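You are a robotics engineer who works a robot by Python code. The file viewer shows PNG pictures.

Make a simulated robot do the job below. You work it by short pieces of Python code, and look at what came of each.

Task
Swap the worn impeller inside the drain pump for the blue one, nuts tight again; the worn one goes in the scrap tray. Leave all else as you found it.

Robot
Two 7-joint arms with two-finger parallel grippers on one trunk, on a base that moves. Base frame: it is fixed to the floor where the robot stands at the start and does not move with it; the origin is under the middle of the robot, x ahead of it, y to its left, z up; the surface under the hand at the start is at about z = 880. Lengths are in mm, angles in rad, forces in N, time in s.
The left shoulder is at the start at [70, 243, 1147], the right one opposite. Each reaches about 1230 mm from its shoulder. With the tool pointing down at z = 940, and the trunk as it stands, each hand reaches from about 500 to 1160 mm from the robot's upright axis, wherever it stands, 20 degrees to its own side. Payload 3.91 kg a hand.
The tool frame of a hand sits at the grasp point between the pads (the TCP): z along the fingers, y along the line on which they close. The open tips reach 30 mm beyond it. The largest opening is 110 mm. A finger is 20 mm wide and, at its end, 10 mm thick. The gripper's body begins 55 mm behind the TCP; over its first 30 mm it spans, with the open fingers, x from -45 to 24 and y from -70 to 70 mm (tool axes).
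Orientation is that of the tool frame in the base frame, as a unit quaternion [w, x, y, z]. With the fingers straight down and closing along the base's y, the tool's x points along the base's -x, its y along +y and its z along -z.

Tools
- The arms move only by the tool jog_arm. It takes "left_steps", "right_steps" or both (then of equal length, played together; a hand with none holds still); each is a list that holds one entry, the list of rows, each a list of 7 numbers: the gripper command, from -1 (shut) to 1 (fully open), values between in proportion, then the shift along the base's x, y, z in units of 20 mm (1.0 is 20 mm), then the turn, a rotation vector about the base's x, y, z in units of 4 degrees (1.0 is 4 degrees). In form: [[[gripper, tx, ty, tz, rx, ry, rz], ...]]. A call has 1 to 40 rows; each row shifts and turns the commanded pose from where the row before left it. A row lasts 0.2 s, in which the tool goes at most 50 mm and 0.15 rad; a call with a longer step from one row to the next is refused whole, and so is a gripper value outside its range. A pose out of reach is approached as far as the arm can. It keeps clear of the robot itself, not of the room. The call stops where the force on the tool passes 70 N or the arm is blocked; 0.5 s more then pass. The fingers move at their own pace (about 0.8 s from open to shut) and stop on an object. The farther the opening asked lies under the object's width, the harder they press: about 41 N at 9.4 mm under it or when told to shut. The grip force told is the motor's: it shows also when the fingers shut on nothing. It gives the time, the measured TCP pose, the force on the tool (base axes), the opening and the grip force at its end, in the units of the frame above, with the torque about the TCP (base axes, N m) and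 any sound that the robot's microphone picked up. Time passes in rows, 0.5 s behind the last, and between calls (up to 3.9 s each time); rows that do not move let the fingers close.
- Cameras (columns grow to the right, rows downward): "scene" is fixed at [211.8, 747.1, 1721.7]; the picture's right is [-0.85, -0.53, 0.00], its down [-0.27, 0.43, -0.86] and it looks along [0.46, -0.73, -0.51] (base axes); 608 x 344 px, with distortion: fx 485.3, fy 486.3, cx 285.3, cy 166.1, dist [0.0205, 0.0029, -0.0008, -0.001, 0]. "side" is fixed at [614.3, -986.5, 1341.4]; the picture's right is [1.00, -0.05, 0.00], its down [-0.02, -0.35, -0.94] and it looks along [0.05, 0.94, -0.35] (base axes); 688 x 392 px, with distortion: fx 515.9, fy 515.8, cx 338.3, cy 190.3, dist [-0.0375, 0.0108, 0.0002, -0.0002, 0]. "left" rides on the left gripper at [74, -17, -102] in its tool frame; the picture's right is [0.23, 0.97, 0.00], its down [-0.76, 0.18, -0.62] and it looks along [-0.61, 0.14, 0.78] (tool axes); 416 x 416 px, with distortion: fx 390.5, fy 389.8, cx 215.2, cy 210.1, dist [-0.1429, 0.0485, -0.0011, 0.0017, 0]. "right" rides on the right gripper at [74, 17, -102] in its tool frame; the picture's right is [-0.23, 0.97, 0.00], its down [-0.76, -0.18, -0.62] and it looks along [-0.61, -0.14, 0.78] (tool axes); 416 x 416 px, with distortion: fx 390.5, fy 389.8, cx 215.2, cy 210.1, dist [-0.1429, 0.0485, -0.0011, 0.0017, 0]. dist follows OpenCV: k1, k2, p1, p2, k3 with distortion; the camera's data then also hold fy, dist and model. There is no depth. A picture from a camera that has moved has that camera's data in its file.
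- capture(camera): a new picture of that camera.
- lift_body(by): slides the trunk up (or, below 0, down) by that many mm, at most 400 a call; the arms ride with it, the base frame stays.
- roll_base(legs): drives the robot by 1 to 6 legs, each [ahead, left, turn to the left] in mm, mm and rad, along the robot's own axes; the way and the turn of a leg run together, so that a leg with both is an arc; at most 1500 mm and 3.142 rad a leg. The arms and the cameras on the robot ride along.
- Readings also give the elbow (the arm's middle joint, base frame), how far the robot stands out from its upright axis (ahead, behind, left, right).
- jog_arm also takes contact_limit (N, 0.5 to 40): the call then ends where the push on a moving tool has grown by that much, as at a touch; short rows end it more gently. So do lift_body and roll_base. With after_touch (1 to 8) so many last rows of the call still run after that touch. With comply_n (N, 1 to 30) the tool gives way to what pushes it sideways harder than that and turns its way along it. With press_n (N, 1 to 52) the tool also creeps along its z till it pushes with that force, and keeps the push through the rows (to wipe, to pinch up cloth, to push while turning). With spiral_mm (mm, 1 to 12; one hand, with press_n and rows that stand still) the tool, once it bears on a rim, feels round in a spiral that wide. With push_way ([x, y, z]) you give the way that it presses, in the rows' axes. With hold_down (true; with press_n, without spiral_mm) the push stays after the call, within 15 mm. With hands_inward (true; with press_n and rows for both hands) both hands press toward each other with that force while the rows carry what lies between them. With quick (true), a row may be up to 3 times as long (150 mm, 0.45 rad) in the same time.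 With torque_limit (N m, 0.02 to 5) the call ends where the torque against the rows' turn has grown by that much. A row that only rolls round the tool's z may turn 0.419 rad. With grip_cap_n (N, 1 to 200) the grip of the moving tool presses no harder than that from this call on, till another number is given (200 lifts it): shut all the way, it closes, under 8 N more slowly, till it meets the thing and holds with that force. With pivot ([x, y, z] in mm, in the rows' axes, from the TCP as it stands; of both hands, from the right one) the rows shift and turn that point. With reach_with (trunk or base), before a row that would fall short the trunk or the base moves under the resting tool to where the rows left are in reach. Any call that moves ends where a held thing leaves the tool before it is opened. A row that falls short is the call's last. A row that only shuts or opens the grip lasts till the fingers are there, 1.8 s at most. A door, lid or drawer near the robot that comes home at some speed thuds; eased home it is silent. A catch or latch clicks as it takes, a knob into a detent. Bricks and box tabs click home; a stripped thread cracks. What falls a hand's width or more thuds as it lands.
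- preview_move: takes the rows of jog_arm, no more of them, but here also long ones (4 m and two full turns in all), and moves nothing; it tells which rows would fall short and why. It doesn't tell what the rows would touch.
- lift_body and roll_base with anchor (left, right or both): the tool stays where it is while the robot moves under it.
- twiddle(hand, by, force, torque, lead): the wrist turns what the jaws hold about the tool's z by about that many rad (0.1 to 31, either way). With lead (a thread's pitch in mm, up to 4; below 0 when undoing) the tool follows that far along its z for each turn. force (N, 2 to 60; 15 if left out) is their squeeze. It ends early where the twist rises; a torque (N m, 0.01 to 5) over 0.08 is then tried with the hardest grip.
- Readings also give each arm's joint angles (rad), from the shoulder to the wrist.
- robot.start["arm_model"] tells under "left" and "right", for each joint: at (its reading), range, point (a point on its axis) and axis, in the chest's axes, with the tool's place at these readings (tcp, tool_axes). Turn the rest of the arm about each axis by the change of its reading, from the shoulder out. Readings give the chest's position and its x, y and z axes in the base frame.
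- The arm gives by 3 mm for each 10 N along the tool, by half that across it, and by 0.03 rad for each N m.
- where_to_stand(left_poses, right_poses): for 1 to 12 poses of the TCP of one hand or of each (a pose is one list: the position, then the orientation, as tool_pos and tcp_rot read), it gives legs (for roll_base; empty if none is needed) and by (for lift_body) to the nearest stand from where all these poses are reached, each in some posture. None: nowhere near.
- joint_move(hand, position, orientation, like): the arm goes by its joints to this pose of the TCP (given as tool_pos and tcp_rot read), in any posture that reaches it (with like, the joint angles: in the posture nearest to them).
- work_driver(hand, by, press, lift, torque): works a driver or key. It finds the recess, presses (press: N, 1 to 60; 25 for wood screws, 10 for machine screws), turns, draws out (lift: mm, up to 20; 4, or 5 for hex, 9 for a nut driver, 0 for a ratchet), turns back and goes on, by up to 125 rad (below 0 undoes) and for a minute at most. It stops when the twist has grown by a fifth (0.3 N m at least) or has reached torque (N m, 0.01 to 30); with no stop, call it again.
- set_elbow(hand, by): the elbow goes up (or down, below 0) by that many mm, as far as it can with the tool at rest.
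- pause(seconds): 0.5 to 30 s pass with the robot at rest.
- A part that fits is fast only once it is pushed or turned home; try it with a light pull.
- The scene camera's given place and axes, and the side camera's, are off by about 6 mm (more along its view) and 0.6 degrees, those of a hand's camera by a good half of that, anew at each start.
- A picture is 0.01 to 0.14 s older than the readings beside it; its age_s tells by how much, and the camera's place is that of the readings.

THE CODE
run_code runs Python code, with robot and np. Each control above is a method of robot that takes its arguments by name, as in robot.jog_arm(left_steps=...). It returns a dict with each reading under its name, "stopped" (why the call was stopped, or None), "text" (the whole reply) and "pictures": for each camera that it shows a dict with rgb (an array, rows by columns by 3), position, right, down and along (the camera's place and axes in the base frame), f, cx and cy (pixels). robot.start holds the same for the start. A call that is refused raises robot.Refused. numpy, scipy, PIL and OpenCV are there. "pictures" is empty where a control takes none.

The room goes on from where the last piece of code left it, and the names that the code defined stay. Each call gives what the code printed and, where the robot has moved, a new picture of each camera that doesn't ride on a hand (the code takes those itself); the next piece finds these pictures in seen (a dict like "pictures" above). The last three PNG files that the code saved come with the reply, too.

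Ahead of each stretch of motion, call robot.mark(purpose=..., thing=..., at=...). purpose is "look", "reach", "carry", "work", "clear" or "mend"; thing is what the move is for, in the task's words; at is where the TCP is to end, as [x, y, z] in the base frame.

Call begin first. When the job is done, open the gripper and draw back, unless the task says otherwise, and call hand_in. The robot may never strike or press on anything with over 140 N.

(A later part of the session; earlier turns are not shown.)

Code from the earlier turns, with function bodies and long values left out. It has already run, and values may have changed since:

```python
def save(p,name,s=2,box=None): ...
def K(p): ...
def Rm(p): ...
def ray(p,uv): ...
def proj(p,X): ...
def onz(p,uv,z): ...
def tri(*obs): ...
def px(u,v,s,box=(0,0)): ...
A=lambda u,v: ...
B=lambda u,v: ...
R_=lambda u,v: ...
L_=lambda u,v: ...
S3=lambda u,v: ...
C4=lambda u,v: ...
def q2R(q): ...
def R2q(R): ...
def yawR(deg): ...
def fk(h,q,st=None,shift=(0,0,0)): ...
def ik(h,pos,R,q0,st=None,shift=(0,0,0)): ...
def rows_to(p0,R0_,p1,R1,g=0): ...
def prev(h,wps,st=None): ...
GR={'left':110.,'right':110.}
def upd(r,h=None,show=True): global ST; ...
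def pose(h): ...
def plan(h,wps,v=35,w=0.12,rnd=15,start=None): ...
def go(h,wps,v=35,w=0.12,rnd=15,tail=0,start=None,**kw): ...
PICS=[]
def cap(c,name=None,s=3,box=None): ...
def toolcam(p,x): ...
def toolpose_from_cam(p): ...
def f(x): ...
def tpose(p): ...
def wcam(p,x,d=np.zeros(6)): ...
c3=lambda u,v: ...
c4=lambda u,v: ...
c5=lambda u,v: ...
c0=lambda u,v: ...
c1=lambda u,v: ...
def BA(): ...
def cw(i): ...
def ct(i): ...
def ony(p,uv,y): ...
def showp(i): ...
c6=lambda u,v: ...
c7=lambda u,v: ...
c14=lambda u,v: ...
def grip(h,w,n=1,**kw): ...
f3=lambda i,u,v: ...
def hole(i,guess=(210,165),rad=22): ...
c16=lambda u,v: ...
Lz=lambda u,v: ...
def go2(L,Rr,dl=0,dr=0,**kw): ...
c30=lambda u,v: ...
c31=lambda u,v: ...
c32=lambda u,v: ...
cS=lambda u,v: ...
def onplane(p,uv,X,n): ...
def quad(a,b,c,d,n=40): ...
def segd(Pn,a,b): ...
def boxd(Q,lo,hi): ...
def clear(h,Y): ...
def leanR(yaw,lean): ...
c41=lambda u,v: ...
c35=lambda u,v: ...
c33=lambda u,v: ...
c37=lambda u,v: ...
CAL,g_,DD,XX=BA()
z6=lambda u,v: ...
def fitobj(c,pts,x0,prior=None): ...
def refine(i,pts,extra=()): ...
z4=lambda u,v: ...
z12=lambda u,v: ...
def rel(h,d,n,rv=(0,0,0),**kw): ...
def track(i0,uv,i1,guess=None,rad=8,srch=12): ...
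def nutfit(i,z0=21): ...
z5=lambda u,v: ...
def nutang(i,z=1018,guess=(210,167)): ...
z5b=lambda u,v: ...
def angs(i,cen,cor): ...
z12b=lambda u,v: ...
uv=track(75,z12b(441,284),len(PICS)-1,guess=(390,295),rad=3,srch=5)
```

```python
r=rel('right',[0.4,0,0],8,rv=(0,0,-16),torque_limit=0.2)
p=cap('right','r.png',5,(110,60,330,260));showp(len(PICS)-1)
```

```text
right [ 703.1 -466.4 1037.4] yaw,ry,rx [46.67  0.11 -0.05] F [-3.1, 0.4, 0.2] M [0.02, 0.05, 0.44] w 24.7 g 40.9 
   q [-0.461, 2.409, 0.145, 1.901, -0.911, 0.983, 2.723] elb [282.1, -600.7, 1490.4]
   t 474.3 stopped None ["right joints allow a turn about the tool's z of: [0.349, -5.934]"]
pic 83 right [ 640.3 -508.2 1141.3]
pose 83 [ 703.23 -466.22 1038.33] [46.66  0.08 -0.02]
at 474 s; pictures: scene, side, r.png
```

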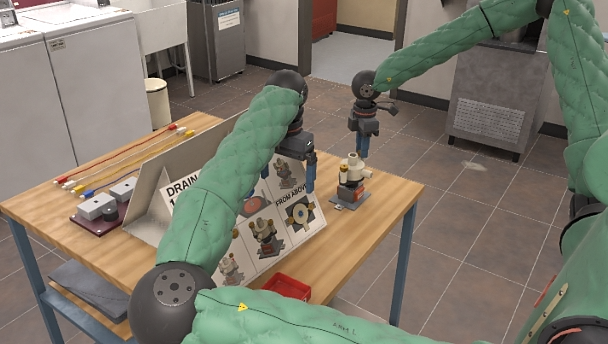

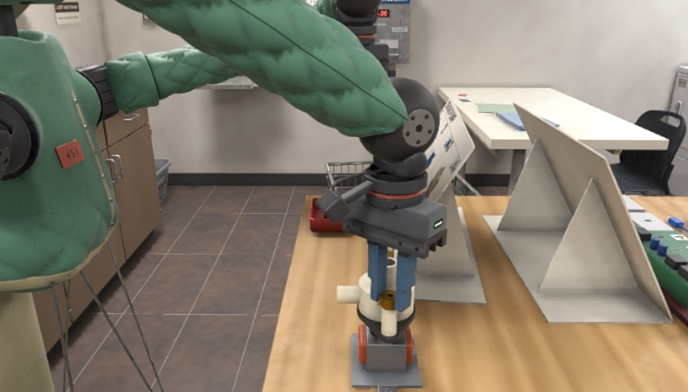

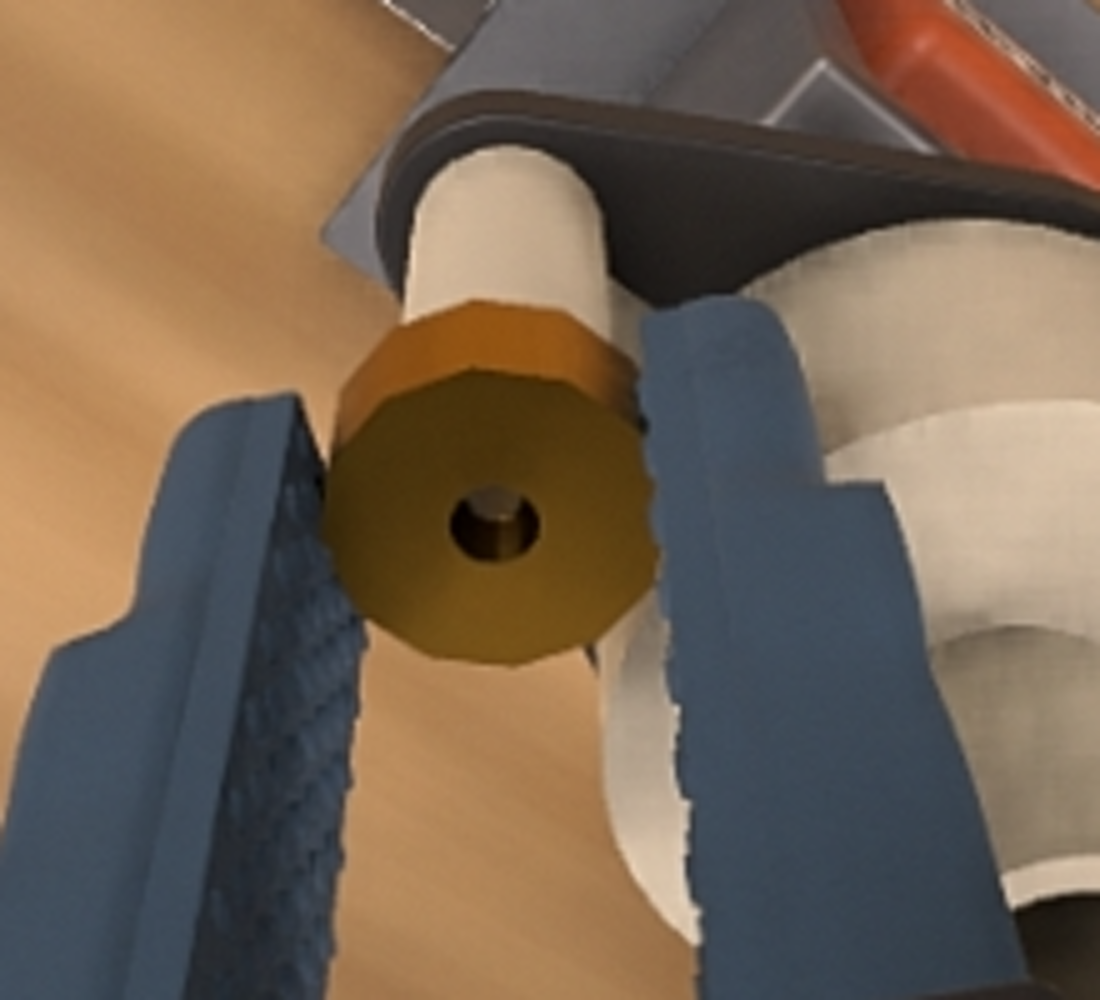

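```python
t,R=tpose(PICS[83])
robot.mark(purpose='clear',thing='drain pump, closed again',at=[610,-510,1170])
grip('right',36)
r=go('right',[(t+[0,0,45],R,38),(t+[0,0,70],R,50),([610,-510,1170],yawR(70),110)],v=25,rnd=10,tail=1,start=(t,R))
ps=cap('side');pc=cap('scene');pr=cap('right','r.png',2)
save(np.hstack([PICS[1]['rgb'][185:392,300:440],ps['rgb'][185:392,300:440]]),'a.png',5)
save(np.vstack([PICS[1]['rgb'][90:392,280:688],ps['rgb'][90:392,280:688]]),'b.png',2)
i=len(PICS)-3
for nm,uv in [('nutR',(389.8,294.9)),('nutL',(384.2,253.7)),('inlet',(387.2,261.9)),('tray',(320,222)),('b1',(474,146)),('b2',(604,157))]:
    print(nm,uv,end=' ');track(1,uv,i,rad=4 if 'nut' in nm else 10,srch=5)
```

```text
right [ 704.5 -466.2 1039.2] yaw,ry,rx [45.8  -0.06  0.15] F [-0.7, 0.2, 0.0] M [0.0, -0.01, -0.02] w 35.6 g 0.1 
   q [-0.459, 2.41, 0.143, 1.899, -0.908, 0.977, 2.735] elb [281.0, -600.7, 1493.5]
   t 475.0 stopped None ['left_mean force: [0.05, -0.11, 0.17]', 'right_mean force: [-1.19, 0.18, -1.46]', "right joints allow a turn about the tool's z of: [0.349, -5.934]"]
right [ 610.4 -511.4 1170.5] yaw,ry,rx [68.91 -0.19  0.13] F [0.0, 0.0, -0.6] M [-0.01, 0.02, -0.01] w 107.7 g 0.1 
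   q [-0.084, 2.251, 0.077, 1.986, -0.948, 1.283, 2.321] elb [137.2, -660.6, 1486.1]
   t 478.0 stopped None ["right joints allow a turn about the tool's z of: [0.873, -5.411]"]
pic 84 side [ 614.3 -986.5 1341.4]
pic 85 scene [ 211.8  747.1 1721.7]
pic 86 right [ 567.2 -573.9 1274.2]
nutR (389.8, 294.9) track [389.8 294.9] 0.997
nutL (384.2, 253.7) track [384.03 253.53] 0.993
inlet (387.2, 261.9) track [387.03 261.73] 0.983
tray (320, 222) track [320. 222.] 0.694
b1 (474, 146) track [474.33 146.5 ] 0.981
b2 (604, 157) track [604. 157.] 0.997
at 478 s; pictures: scene, side, r.png, a.png, b.png
```

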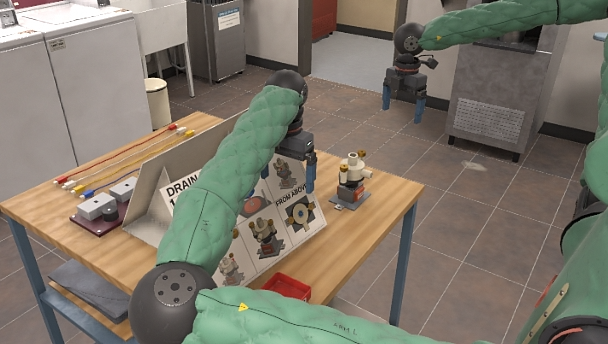

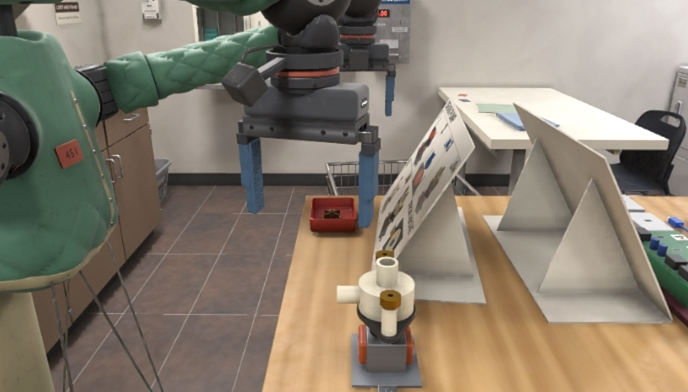

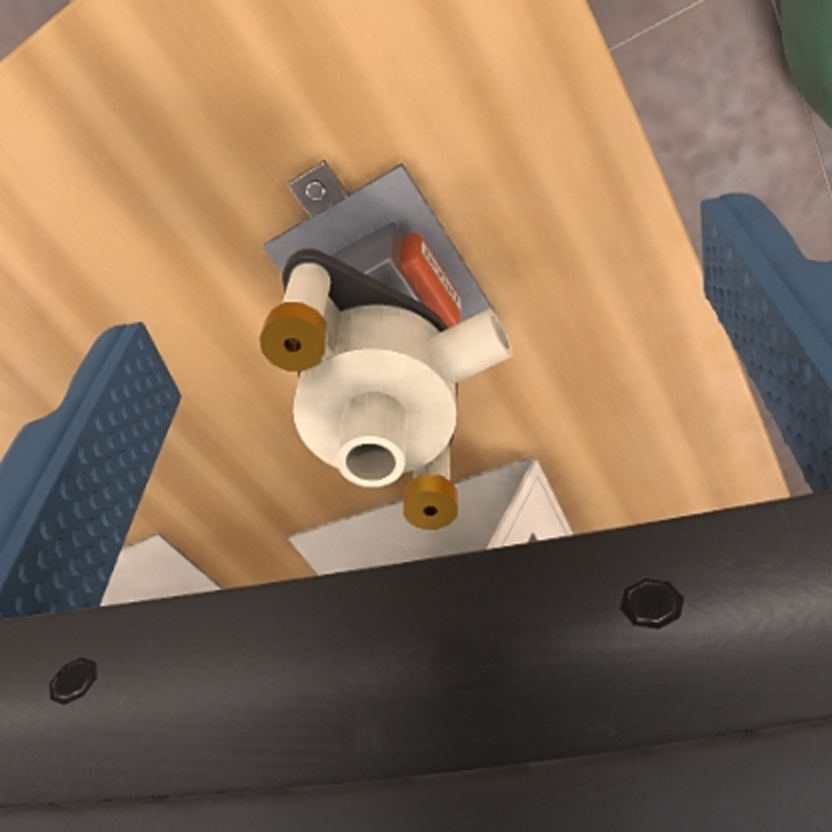

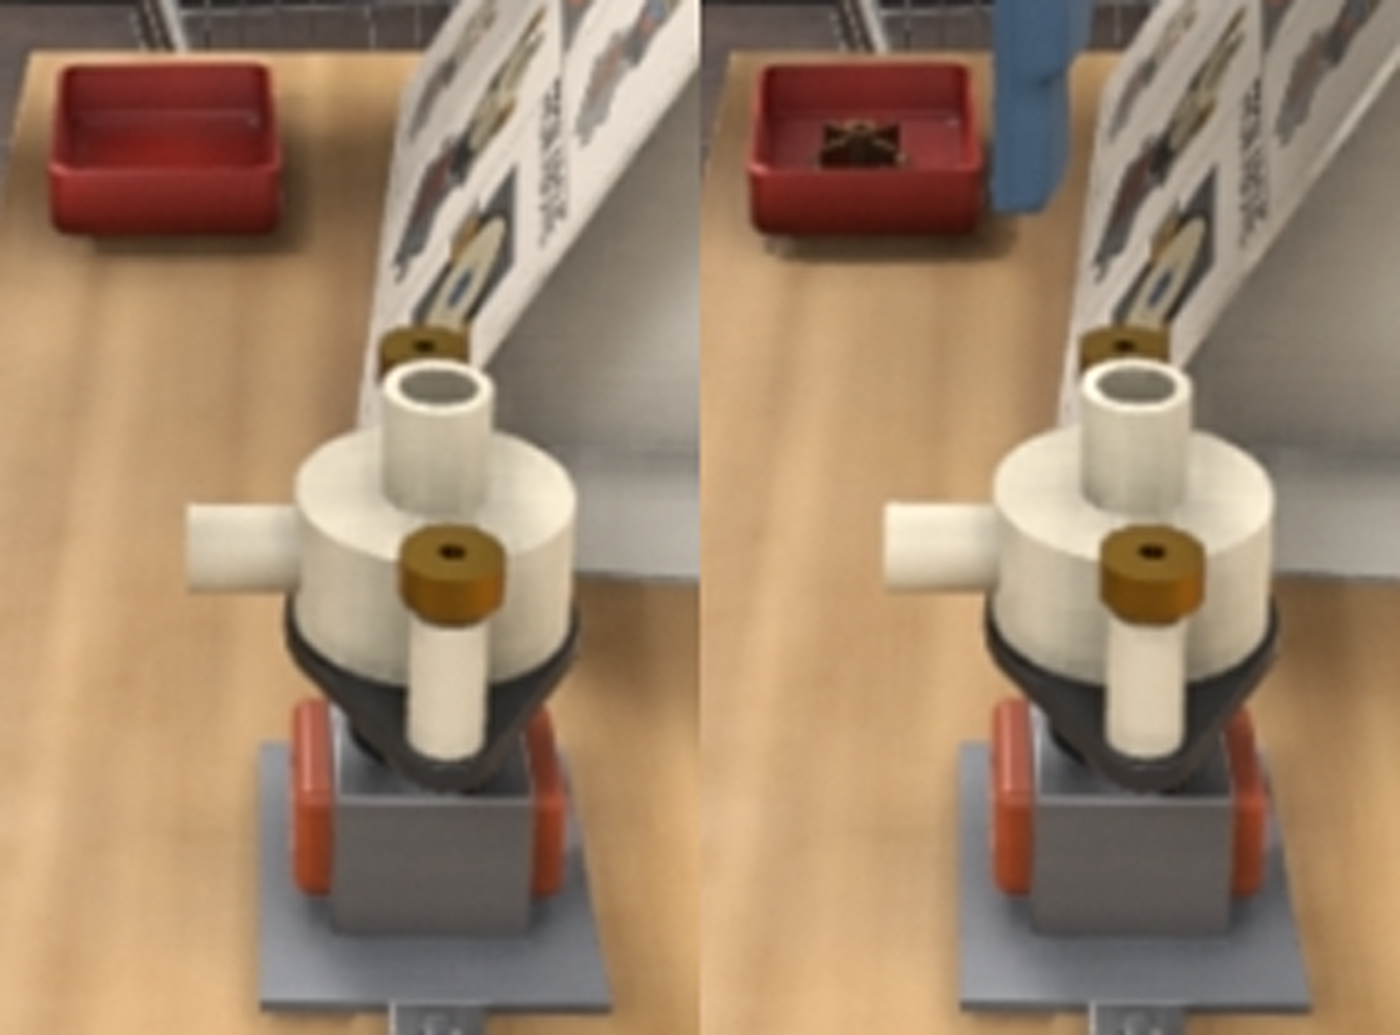

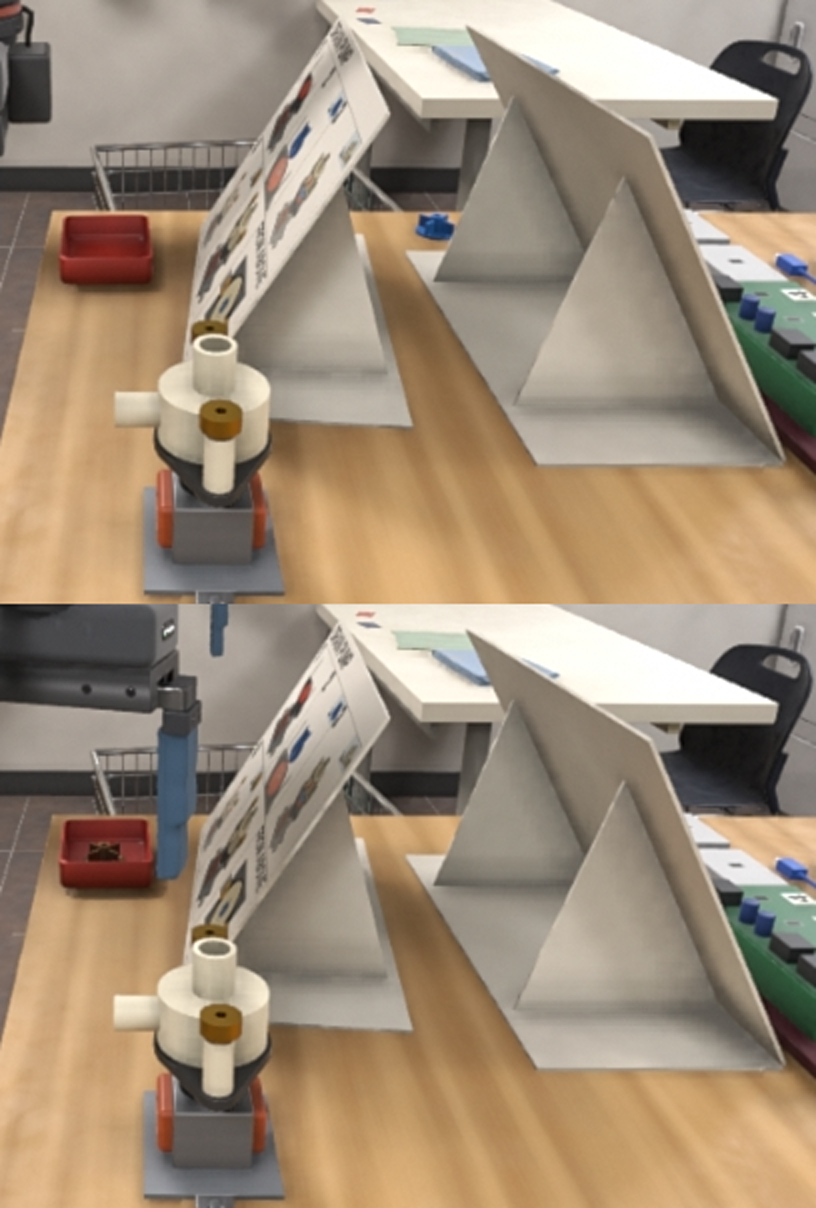

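```python
for j,p in enumerate(PICS):
    if p['cam']=='side':
        print(j,end=' ');track(1,(484,301),j,rad=8,srch=3)
for j,p in enumerate(PICS):
    if p['cam']=='side':
        print(j,end=' ');track(1,(470,146),j,rad=8,srch=3)
```

```text
1 track [484. 301.] 1.0
5 track [484.   301.17] 0.993
7 track [484. 301.] 0.992
9 track [484. 301.] 0.991
11 track [484. 301.] 0.993
13 track [484. 301.] 0.993
16 track [484.   301.17] 0.997
19 track [484.   301.17] 0.998
21 track [484.   301.17] 0.998
23 track [487. 304.] 0.664
26 track [484. 301.] 0.998
28 track [484.   301.17] 0.998
31 track [484. 301.] 0.994
34 track [484. 301.] 0.993
36 track [484. 301.] 0.992
38 track [484. 301.] 0.995
40 track [484. 301.] 0.995
45 track [484. 301.] 0.994
47 track [484. 301.] 0.994
49 track [484. 301.] 0.994
51 track [484. 301.] 0.994
53 track [484.   301.17] 0.998
55 track [484. 301.] 0.998
59 track [484.   301.17] 0.997
61 track [484.   301.17] 0.997
63 track [484.   301.17] 0.997
65 track [484.   301.17] 0.997
67 track [484.   301.17] 0.997
72 track [481. 304.] 0.189
75 track [483.83 300.83] 0.984
77 track [483.83 300.83] 0.983
79 track [483.83 300.83] 0.982
81 track [484. 301.] 0.994
84 track [484.   301.17] 0.998
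1 track [470. 146.] 1.0
5 track [469.83 145.5 ] 0.996
7 track [470. 146.] 0.999
9 track [470. 146.] 1.0
11 track [470. 146.] 1.0
13 track [470. 146.] 1.0
16 track [470. 146.] 0.999
19 track [470. 146.] 1.0
21 track [470. 146.] 1.0
23 track [469.17 143.  ] 0.617
26 track [470. 146.] 1.0
28 track [470. 146.] 0.999
31 track [470. 146.] 0.999
34 track [470. 146.] 0.999
36 track [470. 146.] 0.999
38 track [470. 146.] 0.999
40 track [470. 146.] 1.0
45 track [470. 146.] 0.999
47 track [470. 146.] 0.999
49 track [470. 146.] 0.999
51 track [470. 146.] 0.999
53 track [470.5  146.33] 0.968
55 track [470.33 146.17] 0.987
59 track [470.5  146.17] 0.973
61 track [470.5  146.17] 0.974
63 track [470.33 146.17] 0.979
65 track [470.5  146.17] 0.978
67 track [470.5  146.17] 0.98
72 track [470.33 146.17] 0.988
75 track [470.33 146.17] 0.987
77 track [470.33 146.17] 0.987
79 track [470.33 146.17] 0.987
81 track [470.5  146.33] 0.979
84 track [470.33 146.17] 0.982
at 478 s; pictures: none, as the robot has not moved
```

Request:
hand_in()

```text
Handed in.
```

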